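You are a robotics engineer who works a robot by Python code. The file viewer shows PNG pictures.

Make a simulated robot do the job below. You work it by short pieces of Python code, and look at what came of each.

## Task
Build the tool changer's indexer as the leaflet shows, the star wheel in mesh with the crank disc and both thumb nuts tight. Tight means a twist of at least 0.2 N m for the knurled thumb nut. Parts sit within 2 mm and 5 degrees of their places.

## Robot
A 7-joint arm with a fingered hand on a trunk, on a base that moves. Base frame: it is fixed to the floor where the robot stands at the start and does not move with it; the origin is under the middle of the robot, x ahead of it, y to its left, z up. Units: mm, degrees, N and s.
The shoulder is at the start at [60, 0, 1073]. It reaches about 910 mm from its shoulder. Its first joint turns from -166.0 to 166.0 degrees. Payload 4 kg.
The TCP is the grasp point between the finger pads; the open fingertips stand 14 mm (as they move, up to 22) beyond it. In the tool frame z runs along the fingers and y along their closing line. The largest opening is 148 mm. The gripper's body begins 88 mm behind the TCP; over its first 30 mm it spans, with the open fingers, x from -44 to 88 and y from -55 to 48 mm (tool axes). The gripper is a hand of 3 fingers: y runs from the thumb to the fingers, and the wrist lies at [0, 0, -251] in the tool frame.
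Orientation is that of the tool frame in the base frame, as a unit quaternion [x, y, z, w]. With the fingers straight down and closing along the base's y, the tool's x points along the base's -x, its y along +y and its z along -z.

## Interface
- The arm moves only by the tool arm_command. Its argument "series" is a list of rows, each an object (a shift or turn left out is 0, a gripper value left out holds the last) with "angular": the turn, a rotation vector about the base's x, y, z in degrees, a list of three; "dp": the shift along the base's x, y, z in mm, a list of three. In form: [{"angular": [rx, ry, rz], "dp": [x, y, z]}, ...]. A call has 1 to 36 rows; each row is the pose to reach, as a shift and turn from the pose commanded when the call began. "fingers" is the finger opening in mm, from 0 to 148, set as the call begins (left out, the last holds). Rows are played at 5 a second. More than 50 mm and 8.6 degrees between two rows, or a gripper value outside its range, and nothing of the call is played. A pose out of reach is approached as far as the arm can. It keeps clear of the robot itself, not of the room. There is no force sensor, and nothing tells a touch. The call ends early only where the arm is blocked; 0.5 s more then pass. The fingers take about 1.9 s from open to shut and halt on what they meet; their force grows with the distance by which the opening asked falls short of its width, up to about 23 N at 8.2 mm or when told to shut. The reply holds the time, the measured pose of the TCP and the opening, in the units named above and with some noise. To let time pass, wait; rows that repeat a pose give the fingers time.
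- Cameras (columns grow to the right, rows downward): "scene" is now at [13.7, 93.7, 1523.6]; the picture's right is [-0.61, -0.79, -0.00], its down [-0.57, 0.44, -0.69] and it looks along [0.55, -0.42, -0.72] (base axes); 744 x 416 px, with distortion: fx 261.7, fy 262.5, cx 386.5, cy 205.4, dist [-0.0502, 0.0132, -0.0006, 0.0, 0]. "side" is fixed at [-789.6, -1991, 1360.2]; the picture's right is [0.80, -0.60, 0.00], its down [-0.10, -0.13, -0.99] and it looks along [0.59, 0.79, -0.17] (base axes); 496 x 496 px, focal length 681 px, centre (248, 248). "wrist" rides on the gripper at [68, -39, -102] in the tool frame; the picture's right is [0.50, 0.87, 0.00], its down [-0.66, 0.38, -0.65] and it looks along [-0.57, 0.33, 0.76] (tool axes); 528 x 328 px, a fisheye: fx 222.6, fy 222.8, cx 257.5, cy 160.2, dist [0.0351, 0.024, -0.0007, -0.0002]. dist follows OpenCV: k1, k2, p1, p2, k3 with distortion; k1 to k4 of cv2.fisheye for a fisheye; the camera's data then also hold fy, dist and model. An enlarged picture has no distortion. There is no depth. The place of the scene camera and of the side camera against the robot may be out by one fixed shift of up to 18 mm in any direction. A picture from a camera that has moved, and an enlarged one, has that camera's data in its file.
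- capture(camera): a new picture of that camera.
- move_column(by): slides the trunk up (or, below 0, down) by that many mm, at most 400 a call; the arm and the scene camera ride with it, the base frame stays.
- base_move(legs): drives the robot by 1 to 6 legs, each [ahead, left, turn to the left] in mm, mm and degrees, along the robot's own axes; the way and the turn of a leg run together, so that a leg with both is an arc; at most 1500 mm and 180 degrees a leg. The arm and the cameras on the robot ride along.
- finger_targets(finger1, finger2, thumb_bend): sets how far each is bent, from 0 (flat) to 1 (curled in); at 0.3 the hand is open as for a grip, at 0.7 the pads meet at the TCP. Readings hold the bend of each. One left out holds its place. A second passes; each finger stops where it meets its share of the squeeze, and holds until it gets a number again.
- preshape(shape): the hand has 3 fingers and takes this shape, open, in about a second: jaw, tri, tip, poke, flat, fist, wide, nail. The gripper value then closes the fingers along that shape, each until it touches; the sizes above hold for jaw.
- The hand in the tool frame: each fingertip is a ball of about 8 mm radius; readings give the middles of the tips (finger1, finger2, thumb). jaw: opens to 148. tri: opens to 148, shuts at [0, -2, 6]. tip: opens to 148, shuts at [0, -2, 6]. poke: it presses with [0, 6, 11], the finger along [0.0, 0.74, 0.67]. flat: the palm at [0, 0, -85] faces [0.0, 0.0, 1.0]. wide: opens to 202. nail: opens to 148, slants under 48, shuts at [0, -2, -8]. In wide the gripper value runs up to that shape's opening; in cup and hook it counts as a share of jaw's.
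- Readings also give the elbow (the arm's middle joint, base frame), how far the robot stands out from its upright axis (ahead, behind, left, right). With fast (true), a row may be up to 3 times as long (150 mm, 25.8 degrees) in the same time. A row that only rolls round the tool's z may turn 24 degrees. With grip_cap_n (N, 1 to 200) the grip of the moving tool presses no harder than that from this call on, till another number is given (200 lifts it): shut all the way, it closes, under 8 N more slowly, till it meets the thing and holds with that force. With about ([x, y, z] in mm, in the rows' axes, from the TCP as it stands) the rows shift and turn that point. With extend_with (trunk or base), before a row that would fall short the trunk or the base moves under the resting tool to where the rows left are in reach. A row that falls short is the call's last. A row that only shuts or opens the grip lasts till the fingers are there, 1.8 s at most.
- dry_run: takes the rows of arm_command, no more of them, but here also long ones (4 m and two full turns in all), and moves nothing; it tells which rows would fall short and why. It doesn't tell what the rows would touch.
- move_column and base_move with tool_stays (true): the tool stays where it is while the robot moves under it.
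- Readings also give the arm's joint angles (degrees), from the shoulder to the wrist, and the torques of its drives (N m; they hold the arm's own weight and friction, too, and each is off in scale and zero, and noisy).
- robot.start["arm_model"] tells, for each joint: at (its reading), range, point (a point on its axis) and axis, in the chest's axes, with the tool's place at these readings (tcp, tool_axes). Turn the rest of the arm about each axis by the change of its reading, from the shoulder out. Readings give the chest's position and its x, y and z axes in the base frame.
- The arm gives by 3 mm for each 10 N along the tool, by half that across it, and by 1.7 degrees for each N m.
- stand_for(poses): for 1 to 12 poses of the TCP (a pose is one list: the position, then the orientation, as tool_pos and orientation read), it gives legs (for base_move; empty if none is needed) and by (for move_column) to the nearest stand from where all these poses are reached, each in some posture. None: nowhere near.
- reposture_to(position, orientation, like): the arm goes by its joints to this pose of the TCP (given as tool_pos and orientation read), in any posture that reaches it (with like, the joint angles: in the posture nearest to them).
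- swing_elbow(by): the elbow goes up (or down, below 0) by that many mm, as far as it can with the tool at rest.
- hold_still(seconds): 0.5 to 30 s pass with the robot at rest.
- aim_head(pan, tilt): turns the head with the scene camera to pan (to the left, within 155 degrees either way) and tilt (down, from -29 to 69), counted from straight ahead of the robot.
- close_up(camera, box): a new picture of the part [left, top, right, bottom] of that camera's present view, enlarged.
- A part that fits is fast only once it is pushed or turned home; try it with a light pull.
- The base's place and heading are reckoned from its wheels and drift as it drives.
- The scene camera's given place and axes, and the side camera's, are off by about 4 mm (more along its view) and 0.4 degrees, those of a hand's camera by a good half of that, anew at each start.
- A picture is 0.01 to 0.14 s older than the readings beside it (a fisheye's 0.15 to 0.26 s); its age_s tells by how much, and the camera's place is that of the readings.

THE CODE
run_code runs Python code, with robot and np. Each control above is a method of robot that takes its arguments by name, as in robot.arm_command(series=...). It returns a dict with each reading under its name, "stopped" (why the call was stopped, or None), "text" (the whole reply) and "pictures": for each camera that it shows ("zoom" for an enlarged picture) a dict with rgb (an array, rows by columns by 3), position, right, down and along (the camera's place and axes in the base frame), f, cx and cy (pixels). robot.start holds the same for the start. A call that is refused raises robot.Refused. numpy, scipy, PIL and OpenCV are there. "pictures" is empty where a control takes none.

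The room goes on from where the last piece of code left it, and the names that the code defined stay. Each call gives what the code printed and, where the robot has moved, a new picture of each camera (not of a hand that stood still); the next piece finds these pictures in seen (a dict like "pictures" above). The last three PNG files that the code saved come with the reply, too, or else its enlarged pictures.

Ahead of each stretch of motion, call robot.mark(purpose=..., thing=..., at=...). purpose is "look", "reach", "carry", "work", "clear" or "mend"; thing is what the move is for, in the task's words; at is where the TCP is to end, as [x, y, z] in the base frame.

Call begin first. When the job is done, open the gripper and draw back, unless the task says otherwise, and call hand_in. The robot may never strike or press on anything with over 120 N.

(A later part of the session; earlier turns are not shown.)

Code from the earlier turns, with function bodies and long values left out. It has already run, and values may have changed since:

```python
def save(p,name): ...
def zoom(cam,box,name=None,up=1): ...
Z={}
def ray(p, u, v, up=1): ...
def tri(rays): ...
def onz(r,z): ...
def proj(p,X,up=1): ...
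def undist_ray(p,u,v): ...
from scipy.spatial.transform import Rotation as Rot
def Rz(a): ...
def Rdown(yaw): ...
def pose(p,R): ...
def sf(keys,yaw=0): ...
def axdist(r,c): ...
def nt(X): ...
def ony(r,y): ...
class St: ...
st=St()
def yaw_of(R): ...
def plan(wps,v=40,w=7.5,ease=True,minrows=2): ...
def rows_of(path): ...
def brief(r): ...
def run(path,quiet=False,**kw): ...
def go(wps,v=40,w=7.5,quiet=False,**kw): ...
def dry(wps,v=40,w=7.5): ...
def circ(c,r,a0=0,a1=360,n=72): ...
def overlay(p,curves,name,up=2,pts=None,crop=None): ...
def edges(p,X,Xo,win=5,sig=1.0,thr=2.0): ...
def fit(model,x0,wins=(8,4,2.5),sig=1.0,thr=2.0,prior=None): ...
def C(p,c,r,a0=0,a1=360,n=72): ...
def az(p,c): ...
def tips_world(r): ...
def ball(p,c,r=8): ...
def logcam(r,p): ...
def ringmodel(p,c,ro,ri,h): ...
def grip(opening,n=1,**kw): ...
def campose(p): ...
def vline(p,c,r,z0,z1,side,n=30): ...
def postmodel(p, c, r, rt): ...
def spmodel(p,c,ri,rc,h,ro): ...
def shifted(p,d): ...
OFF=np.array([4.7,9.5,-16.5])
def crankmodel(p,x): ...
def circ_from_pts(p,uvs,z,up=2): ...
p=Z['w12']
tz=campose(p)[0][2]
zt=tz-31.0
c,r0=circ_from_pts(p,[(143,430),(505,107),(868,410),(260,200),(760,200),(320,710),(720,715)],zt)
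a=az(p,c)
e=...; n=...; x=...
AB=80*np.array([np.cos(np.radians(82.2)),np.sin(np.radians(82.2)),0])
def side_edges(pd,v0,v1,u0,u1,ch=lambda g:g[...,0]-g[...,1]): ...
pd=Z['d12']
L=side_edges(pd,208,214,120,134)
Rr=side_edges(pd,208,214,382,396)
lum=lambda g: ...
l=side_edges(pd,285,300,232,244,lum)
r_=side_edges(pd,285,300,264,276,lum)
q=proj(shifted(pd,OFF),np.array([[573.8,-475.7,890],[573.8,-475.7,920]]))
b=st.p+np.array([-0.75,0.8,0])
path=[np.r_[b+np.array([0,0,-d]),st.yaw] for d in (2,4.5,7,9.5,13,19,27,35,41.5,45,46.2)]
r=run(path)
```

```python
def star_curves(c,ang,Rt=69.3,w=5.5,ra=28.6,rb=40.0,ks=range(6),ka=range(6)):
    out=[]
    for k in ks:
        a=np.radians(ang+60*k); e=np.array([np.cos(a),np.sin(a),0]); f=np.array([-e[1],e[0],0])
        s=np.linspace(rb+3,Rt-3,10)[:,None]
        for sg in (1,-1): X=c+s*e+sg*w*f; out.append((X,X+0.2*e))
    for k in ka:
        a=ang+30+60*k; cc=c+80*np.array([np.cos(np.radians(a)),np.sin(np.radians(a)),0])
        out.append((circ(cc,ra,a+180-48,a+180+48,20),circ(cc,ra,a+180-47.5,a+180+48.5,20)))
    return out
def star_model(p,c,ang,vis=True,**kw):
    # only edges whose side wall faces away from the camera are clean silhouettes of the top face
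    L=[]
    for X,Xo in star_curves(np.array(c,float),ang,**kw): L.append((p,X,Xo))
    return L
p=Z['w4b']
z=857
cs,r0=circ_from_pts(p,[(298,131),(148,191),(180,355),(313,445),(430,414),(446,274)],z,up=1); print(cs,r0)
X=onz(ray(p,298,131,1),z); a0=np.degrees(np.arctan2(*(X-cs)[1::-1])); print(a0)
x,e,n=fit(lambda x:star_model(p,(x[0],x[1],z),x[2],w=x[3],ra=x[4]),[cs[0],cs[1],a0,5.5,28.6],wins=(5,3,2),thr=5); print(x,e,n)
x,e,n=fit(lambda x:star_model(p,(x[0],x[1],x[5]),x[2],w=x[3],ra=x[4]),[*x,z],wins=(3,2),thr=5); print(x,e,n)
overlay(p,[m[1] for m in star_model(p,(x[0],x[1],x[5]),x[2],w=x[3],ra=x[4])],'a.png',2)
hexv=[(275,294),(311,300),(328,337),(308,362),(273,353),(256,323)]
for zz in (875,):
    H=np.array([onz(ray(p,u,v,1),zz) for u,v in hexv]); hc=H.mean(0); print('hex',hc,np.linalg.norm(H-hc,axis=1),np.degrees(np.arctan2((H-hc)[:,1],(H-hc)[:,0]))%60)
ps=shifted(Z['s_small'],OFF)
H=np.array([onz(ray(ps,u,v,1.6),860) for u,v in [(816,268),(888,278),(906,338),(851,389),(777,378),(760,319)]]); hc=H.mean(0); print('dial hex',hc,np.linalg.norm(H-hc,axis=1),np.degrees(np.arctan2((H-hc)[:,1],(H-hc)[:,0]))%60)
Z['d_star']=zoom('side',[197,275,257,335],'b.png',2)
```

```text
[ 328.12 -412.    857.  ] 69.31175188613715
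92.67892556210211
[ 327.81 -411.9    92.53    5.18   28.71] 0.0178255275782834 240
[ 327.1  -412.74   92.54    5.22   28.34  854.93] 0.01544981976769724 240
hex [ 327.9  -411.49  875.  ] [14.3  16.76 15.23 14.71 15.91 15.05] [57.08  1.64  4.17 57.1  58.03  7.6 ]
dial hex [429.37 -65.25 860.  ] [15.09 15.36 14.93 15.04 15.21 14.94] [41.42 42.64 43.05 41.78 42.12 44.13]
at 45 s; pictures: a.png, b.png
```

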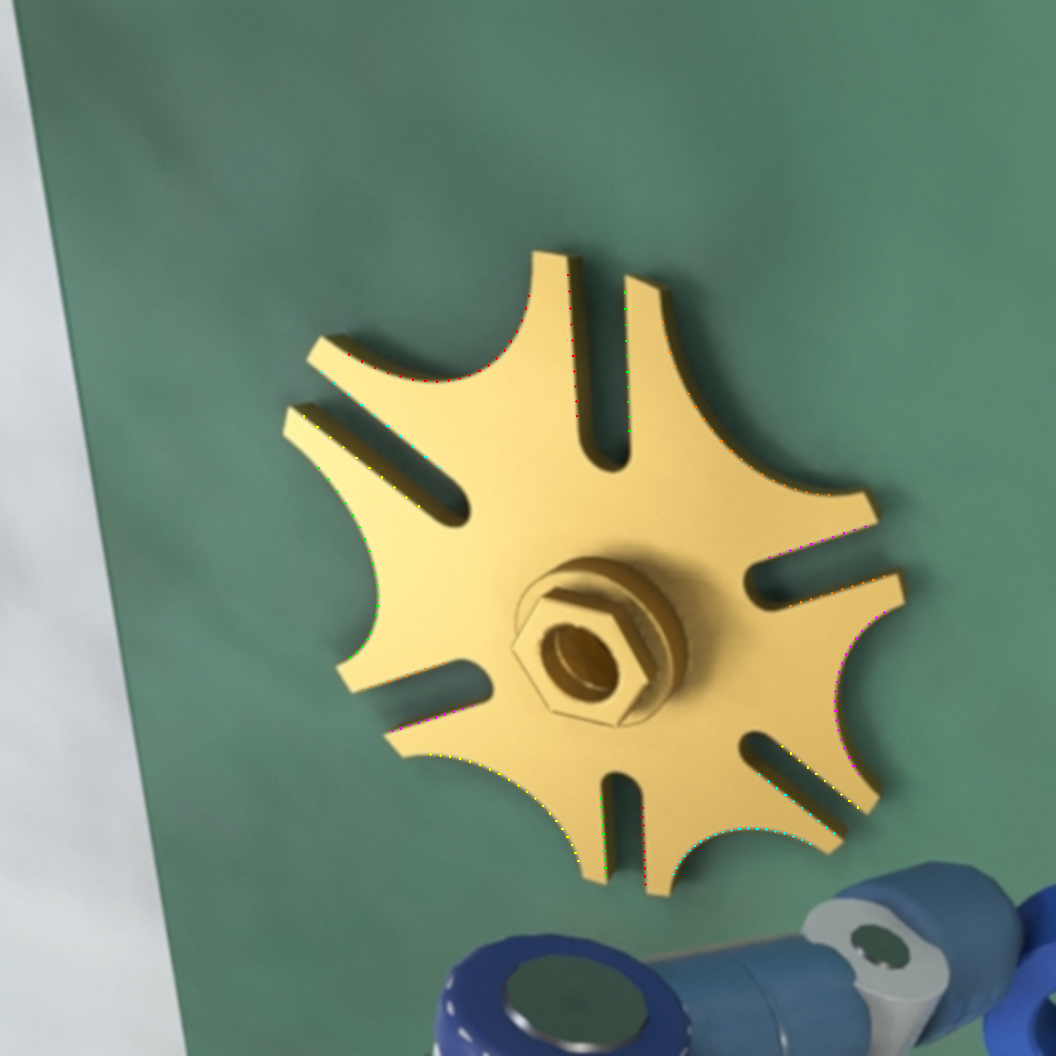

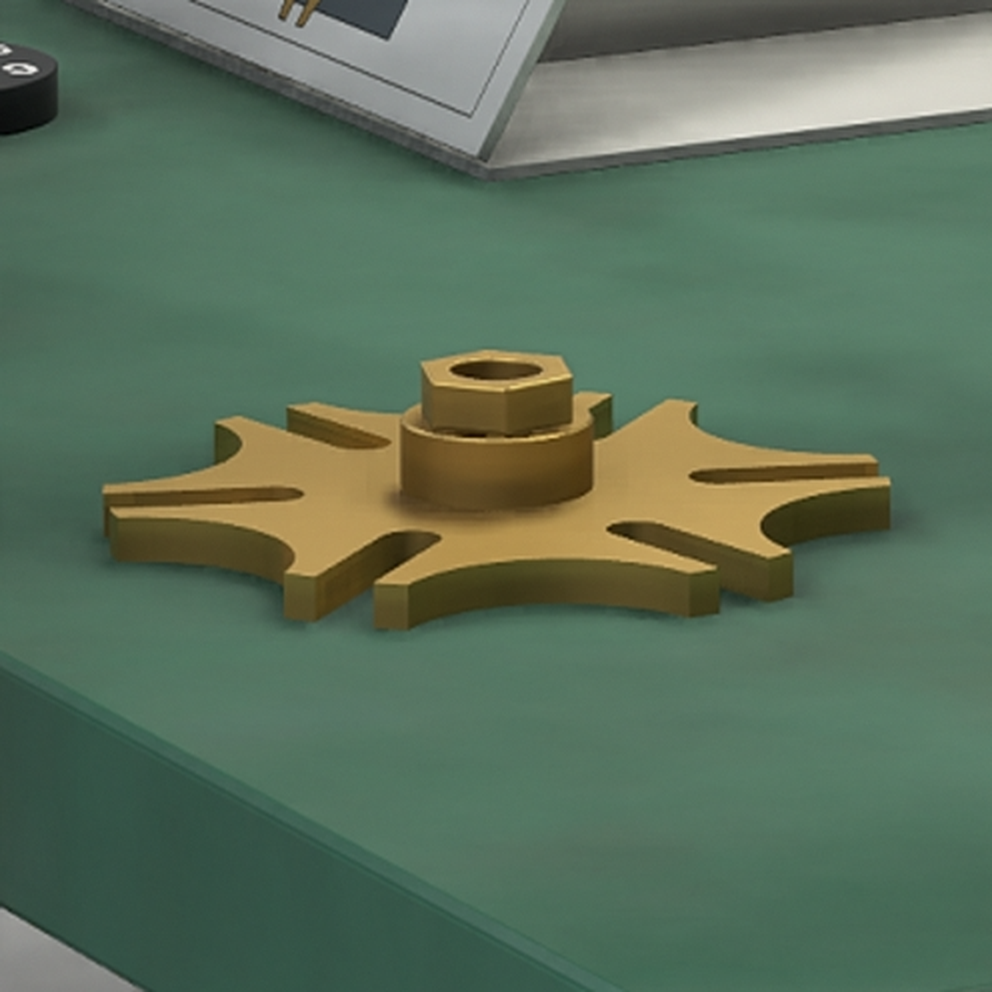

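```python
cmdA=st.p.copy()
print(robot.dry_run(series=[{'dp':[0,0,60]},{'dp':list(np.array([327.5,-412,930])-st.p),'angular':[0,0,-13.6]},{'dp':list(np.array([327.5,-412,871])-st.p),'angular':[0,0,-13.6]}])['text'])
robot.mark(purpose='clear',thing='crank disc',at=[575,-478,955])
r=grip(54,quiet=True)
r=go([(st.p+np.array([0,0,48]),-109.1)],v=25,quiet=True)
robot.mark(purpose='reach',thing='star wheel',at=[327.5,-412,871])
r=go([((530,-468,968),-111),((380,-425,945),-120),((327.5,-412,905),-122.7)])
Z['w14']=zoom('wrist',[150,10,370,230],'a.png',2); logcam(r,Z['w14']); print(campose(Z['w14'])[0])
Z['d14']=zoom('side',[197,260,257,320],'b.png',2)
Z['d14b']=zoom('side',[280,260,340,320],'c.png',2)
```

```text
every row is in reach
fingertips at the last pose, as now bent (base frame): [[348.0, -402.0, 866.0], [327.0, -431.0, 866.0], [311.0, -401.0, 867.0]]
t 50.1 pos [327.6, -412.3, 906.7] yaw -122.5 tilt [-0.06  0.1 ] open 54.2 stopped None
  q [51.7, 20.8, -8.3, 142.2, 9.6, 17.7, -36.2] tq [-0.31, -8.72, -0.43, -3.61, -0.13, 0.18, 0.03] chest [125.8, -170.4, 1153.2] elbow [275.4, -294.8, 1453.8]
  tips [[31.3, 18.1, 6.5], [-30.0, 17.1, 5.5], [-1.0, -34.6, 5.6]] bend [0.55, 0.55, 0.55] cmd [ 327.5 -412.   905. ] -122.70000000000002
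[ 327.92 -413.46  905.55]
at 50 s; pictures: scene, wrist, side, a.png, b.png, c.png
```

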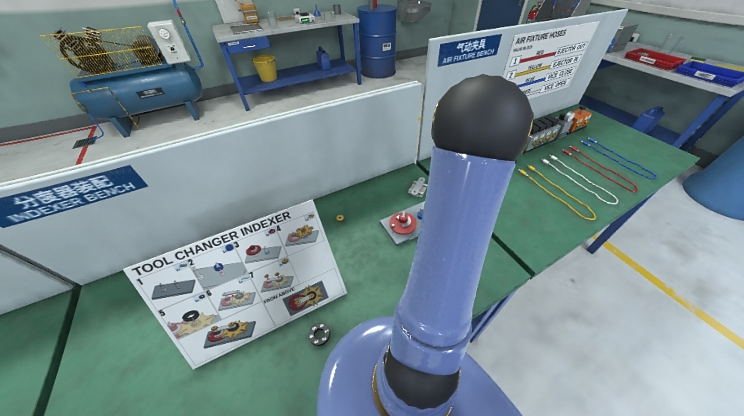

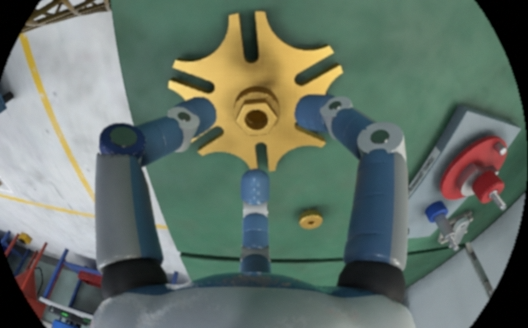

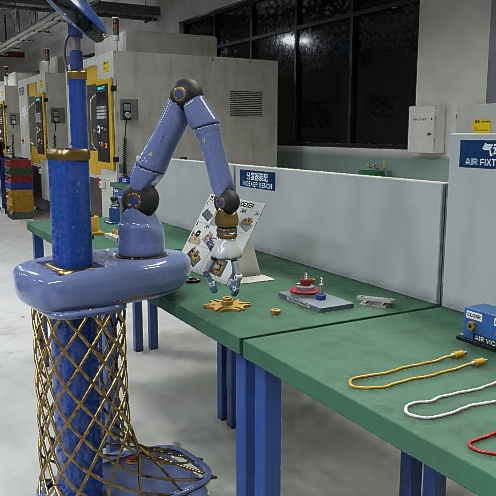

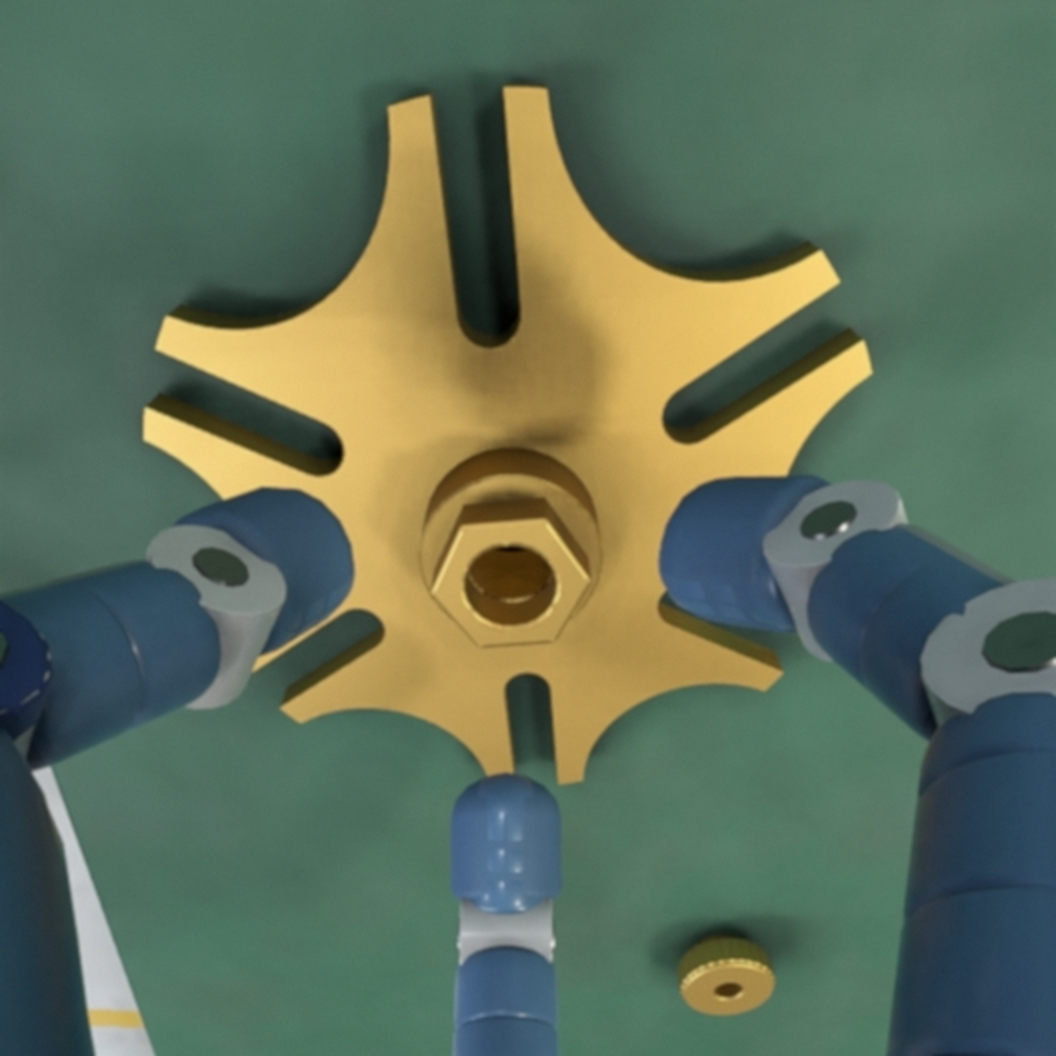

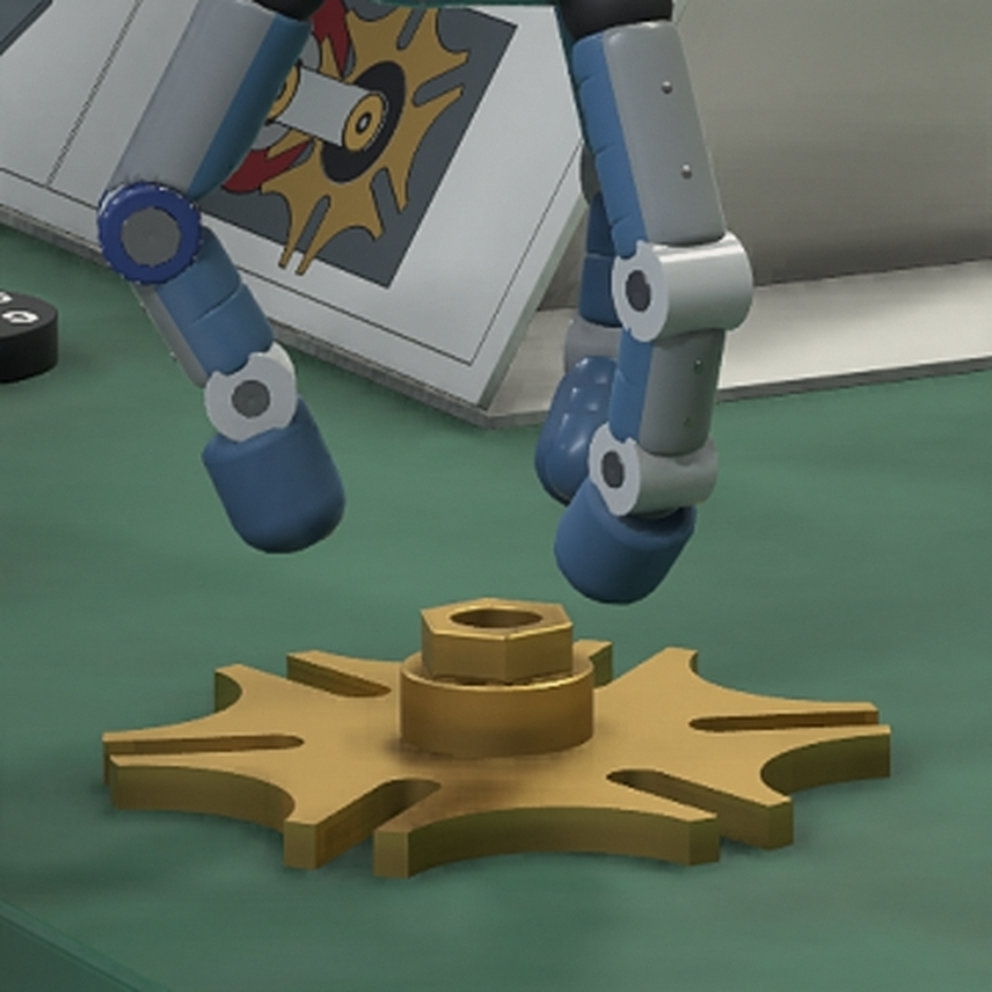

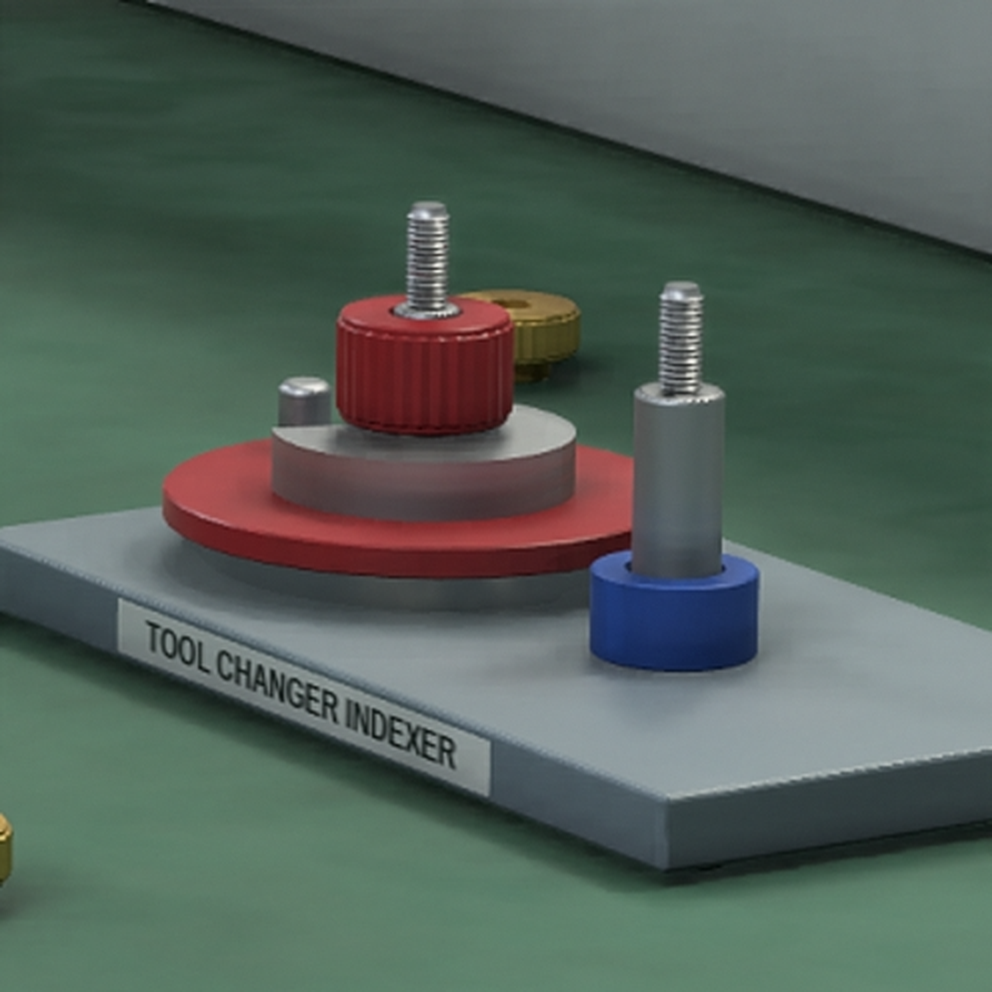

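```python
p=Z['w14']
def fitstar(p,c,ang,wins=(6,3,2),**kw):
    x,e,n=fit(lambda x:star_model(p,x[:3],x[3],w=5.22,ra=28.34,**kw),[*c,ang],wins=wins,thr=5); return x,e,n
x,e,n=fitstar(p,(328,-412.5,855.5),92.5,wins=(10,6,3,2)); print(x,e,n)
overlay(p,[m[1] for m in star_model(p,x[:3],x[3],w=5.22,ra=28.34)],'c.png',2)
t,R=campose(p); print('rel',x[:3]-t,yaw_of(R))
```

```text
[ 327.44 -413.24  854.31   92.63] 0.00909364189369075 203
rel [ -0.47   0.22 -51.23] -122.48378474699115
at 50 s; pictures: c.png
```

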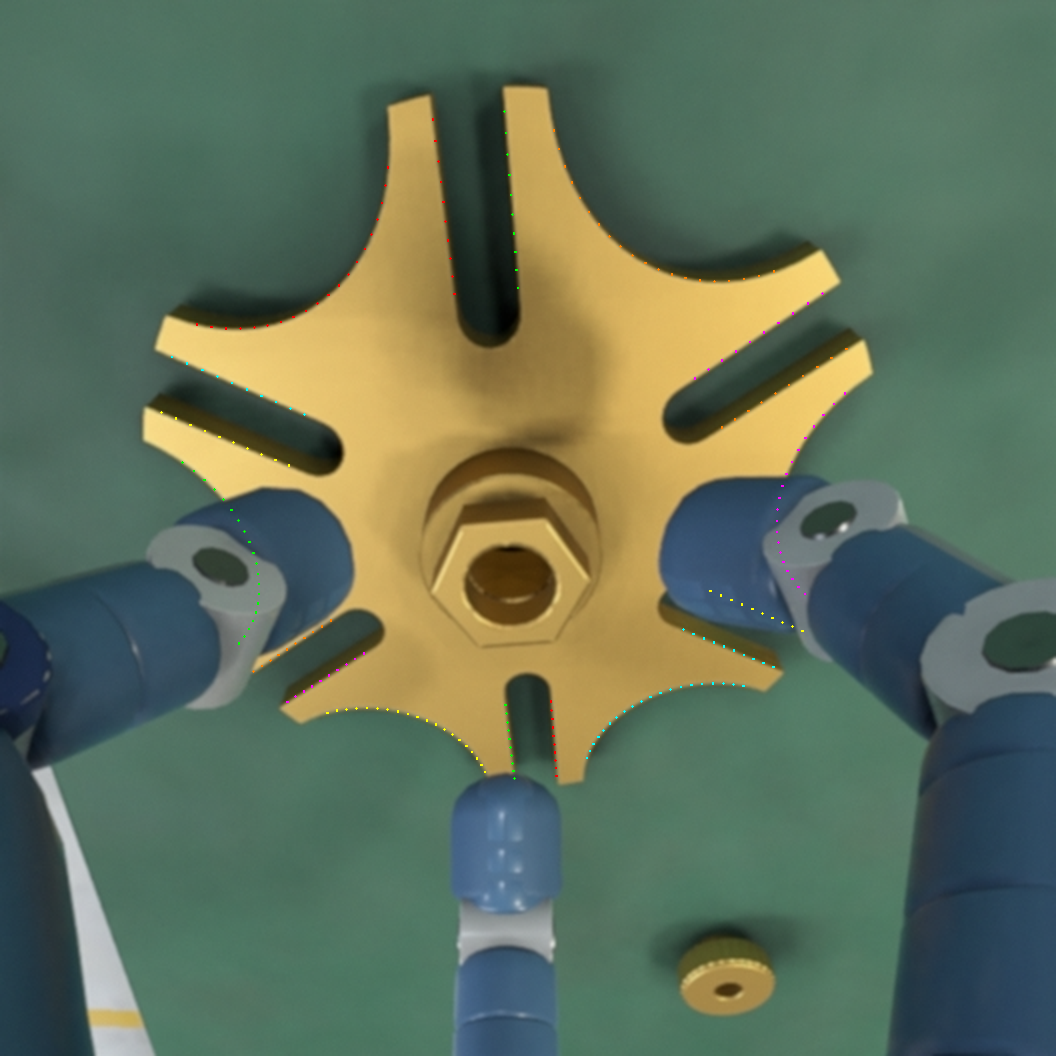

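```python
r=go([(st.p+np.array([-0.2,0.2,-33.6]),st.yaw)],v=12,quiet=True)
r=grip(0,grip_cap_n=23)
Z['w15']=zoom('wrist',[140,10,380,250],'a.png',2); logcam(r,Z['w15'])
Z['d15']=zoom('side',[197,265,257,325],'b.png',2)
p=Z['w15']; t,R=campose(p)
x,e,n=fitstar(p,t+np.array([0,0,-17.6]),92.6,wins=(10,6,3,2)); print(x,e,n,'rel',x[:3]-t)
```

```text
t 52.6 pos [326.4, -412.1, 873.5] yaw -122.5 tilt [-0.06  0.1 ] open 28.9 stopped None
  q [54.8, 27.4, -5.0, 141.9, 11.6, 11.2, -38.2] tq [0.47, -9.28, 0.29, -2.56, 0.06, -0.09, -0.01] chest [125.7, -170.3, 1153.2] elbow [292.3, -324.2, 1435.8]
  tips [[21.1, 11.6, 6.1], [-20.4, 10.9, 6.2], [-0.4, -22.2, 6.2]] bend [0.61, 0.62, 0.62] cmd [ 327.3 -411.8  871.4] -122.70000000000002
[ 326.71 -412.41  853.9    92.59] 0.011465317757362403 200 rel [  0.31  -0.72 -18.5 ]
at 53 s; pictures: scene, wrist, side, a.png, b.png
```

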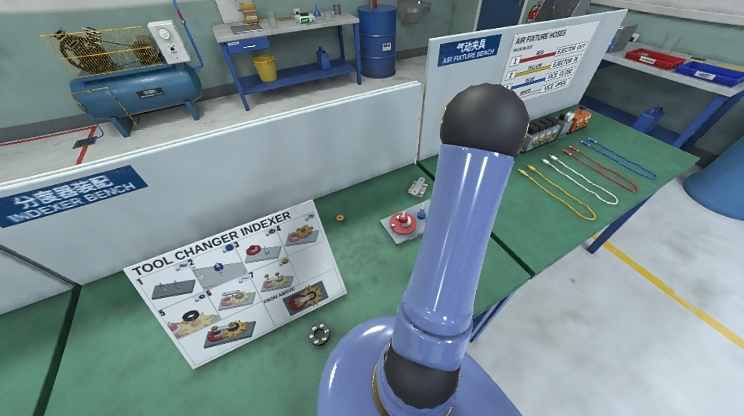

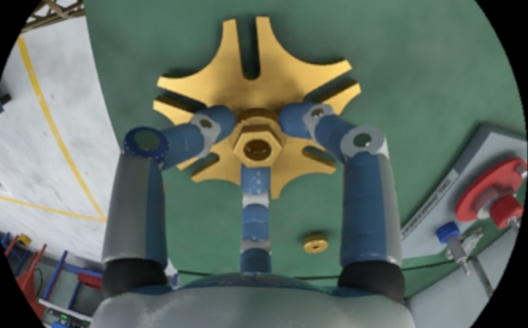

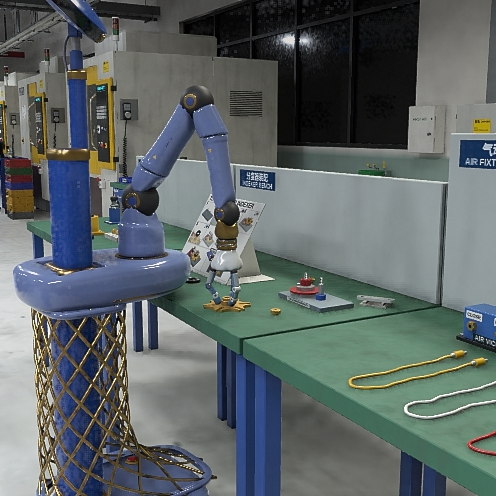

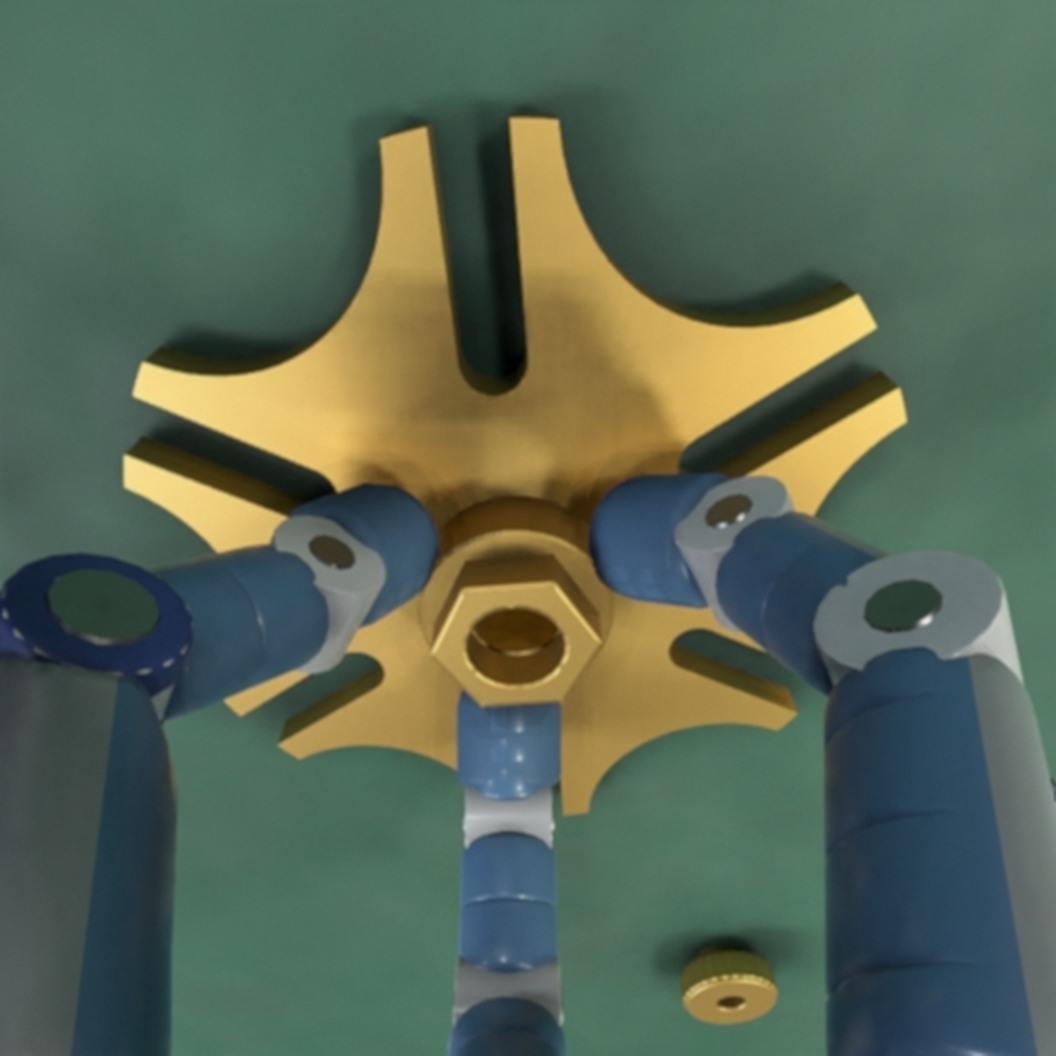

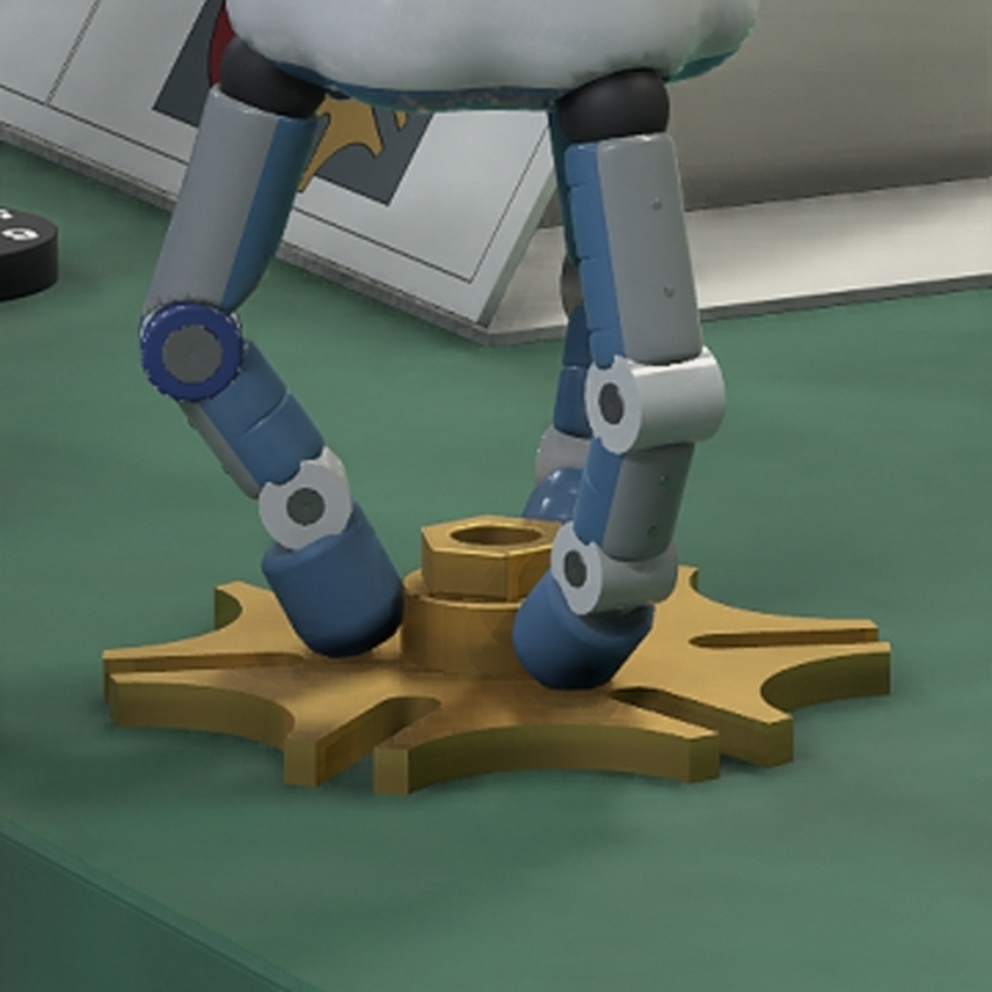

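```python
robot.mark(purpose='carry',thing='star wheel',at=[562,-556,900])
r=run([np.r_[st.p+np.array([0,0,d]),st.yaw] for d in (3,9,17,25)])
Z['w16']=zoom('wrist',[140,10,380,250],'a.png',2); logcam(r,Z['w16'])
Z['d16']=zoom('side',[197,265,257,325],'b.png',2)
def starpose(p,c,ang,wins=(8,5,3,2),**kw):
    def model(x):
        Rm=Rot.from_rotvec(np.radians([x[4],x[5],0])).as_matrix()
        return [(p,x[:3]+X@Rm.T,x[:3]+Xo@Rm.T) for X,Xo in star_curves(np.zeros(3),x[3],w=5.22,ra=28.34,**kw)]
    x,e,n=fit(model,[*c,ang,0,0],wins=wins,thr=5); return x,e,n,model
for k in ('w15','w16'):
    p=Z[k]; t,R=campose(p)
    x,e,n,m=starpose(p,t+np.array([0.3,-0.7,-18.5]),92.6); print(k,x,e,n,'rel',x[:3]-t)
```

```text
t 54.4 pos [329.0, -413.3, 896.3] yaw -122.5 tilt [-0.06  0.1 ] open 27.7 stopped None
  q [52.4, 22.7, -7.4, 142.2, 10.3, 15.8, -36.7] tq [0.34, -10.93, -0.24, -4.01, -0.03, 0.07, 0.01] chest [126.0, -170.6, 1153.2] elbow [280.6, -299.9, 1446.5]
  tips [[17.6, 11.8, 5.0], [-16.2, 9.2, 4.0], [0.5, -19.2, 4.6]] bend [0.63, 0.65, 0.63] cmd [ 327.3 -411.8  896.4] -122.70000000000002
w15 [ 326.72 -412.42  853.87   92.61   -0.04   -0.07] 0.011632990177026282 201 rel [  0.32  -0.73 -18.53]
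w16 [ 327.27 -412.32  877.73   90.65   -0.58   -0.09] 0.022164838440445346 184 rel [  0.56  -0.06 -17.79]
at 54 s; pictures: scene, wrist, side, a.png, b.png
```

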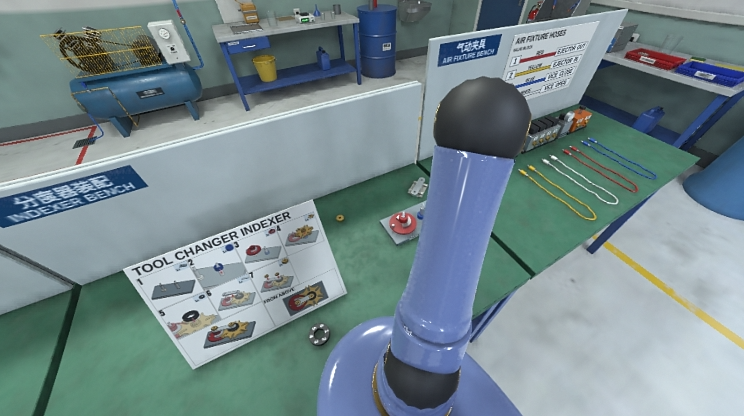

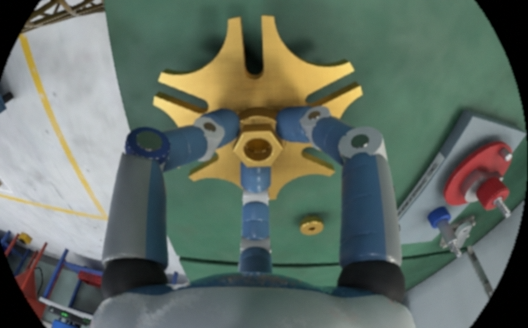

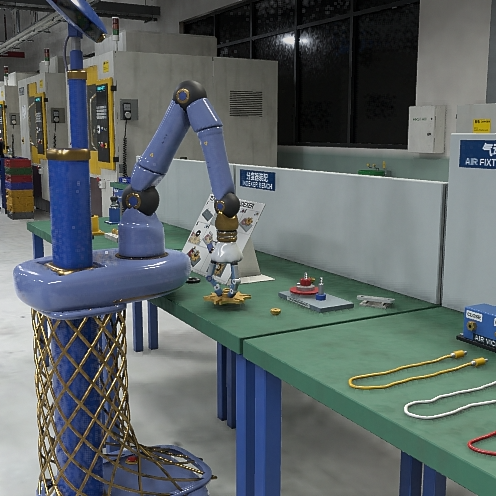

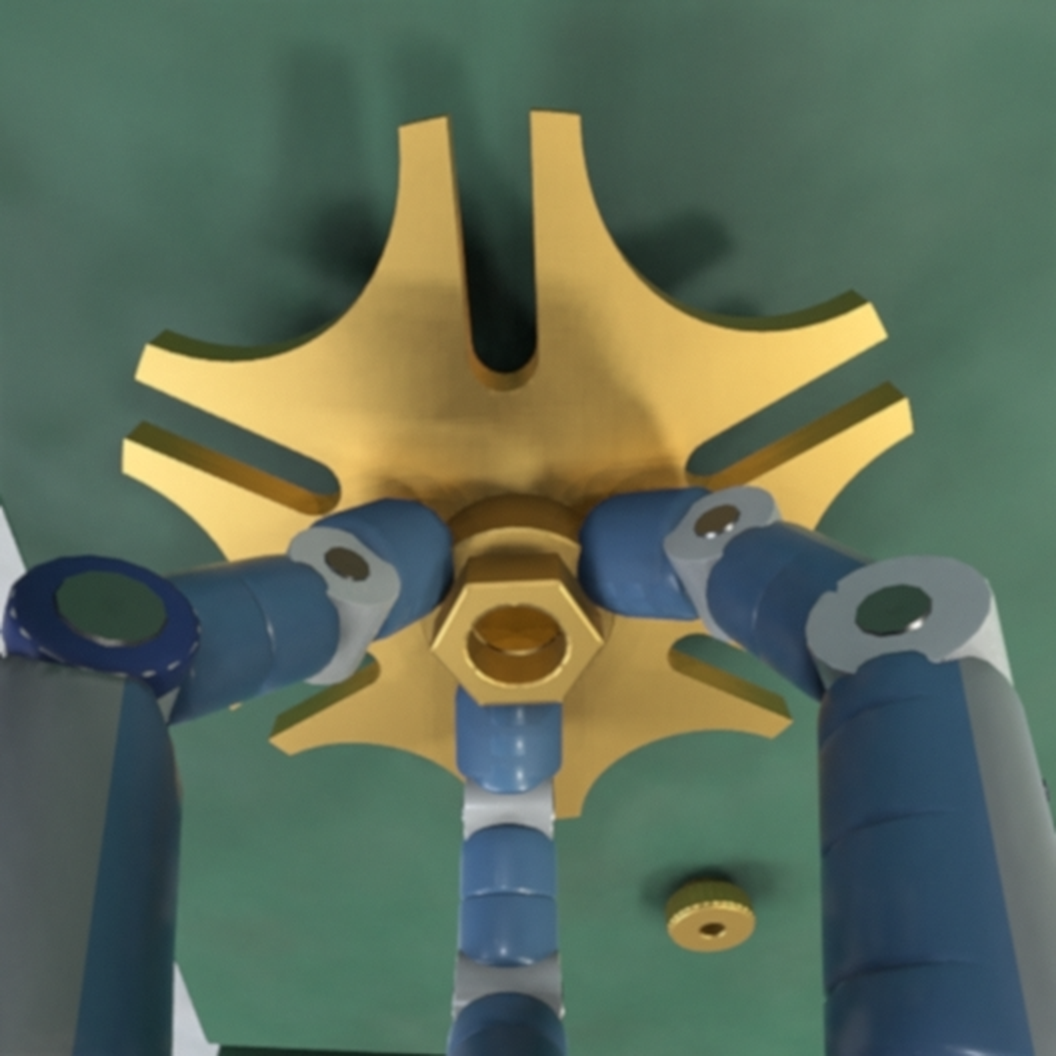

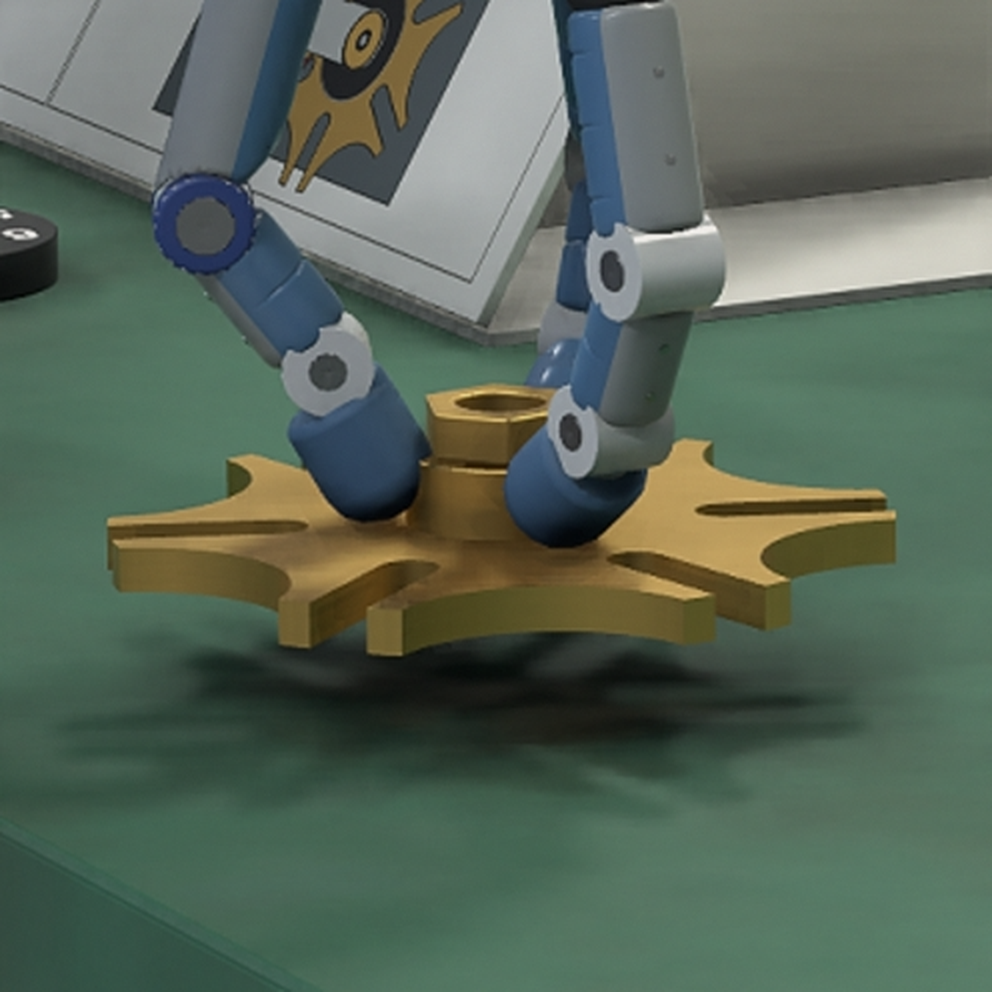

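```python
r=go([((345,-425,940),-121),((450,-505,975),-110),((540,-550,975),-102),((562.8,-555.2,964),-101.15)],v=30,w=5)
Z['w17']=zoom('wrist',[140,0,380,240],'a.png',2); logcam(r,Z['w17'])
Z['d17']=zoom('side',[288,250,358,320],'b.png',2)
Z['w17a']=zoom('wrist',[260,0,350,70],'c.png',2)
p=Z['w17']; t,R=campose(p)
x,e,n,m=starpose(p,t+np.array([0.5,0.1,-17.8]),112.2); print(x,e,n,'rel',x[:3]-t,t,yaw_of(R))
```

```text
t 58.1 pos [561.8, -556.1, 964.3] yaw -101.1 tilt [-0.16  0.02] open 27.2 stopped None
  q [42.5, 43.2, -4.5, 82.4, 3.5, 54.6, -36.8] tq [0.21, -19.74, -0.33, -8.36, -0.04, 0.16, 0.0] chest [126.3, -170.8, 1153.2] elbow [372.3, -345.0, 1372.3]
  tips [[19.4, 11.5, 5.2], [-16.2, 9.2, 4.0], [0.5, -19.2, 4.6]] bend [0.63, 0.65, 0.63] cmd [ 562.8 -555.2  964. ] -101.14999999999999
[ 563.92 -554.07  947.46  112.99   -0.65   -0.57] 0.2197123700629311 180 rel [  0.31   0.68 -18.32] [ 563.61 -554.74  965.78] -100.93136338597296
at 58 s; pictures: scene, wrist, side, a.png, b.png, c.png
```

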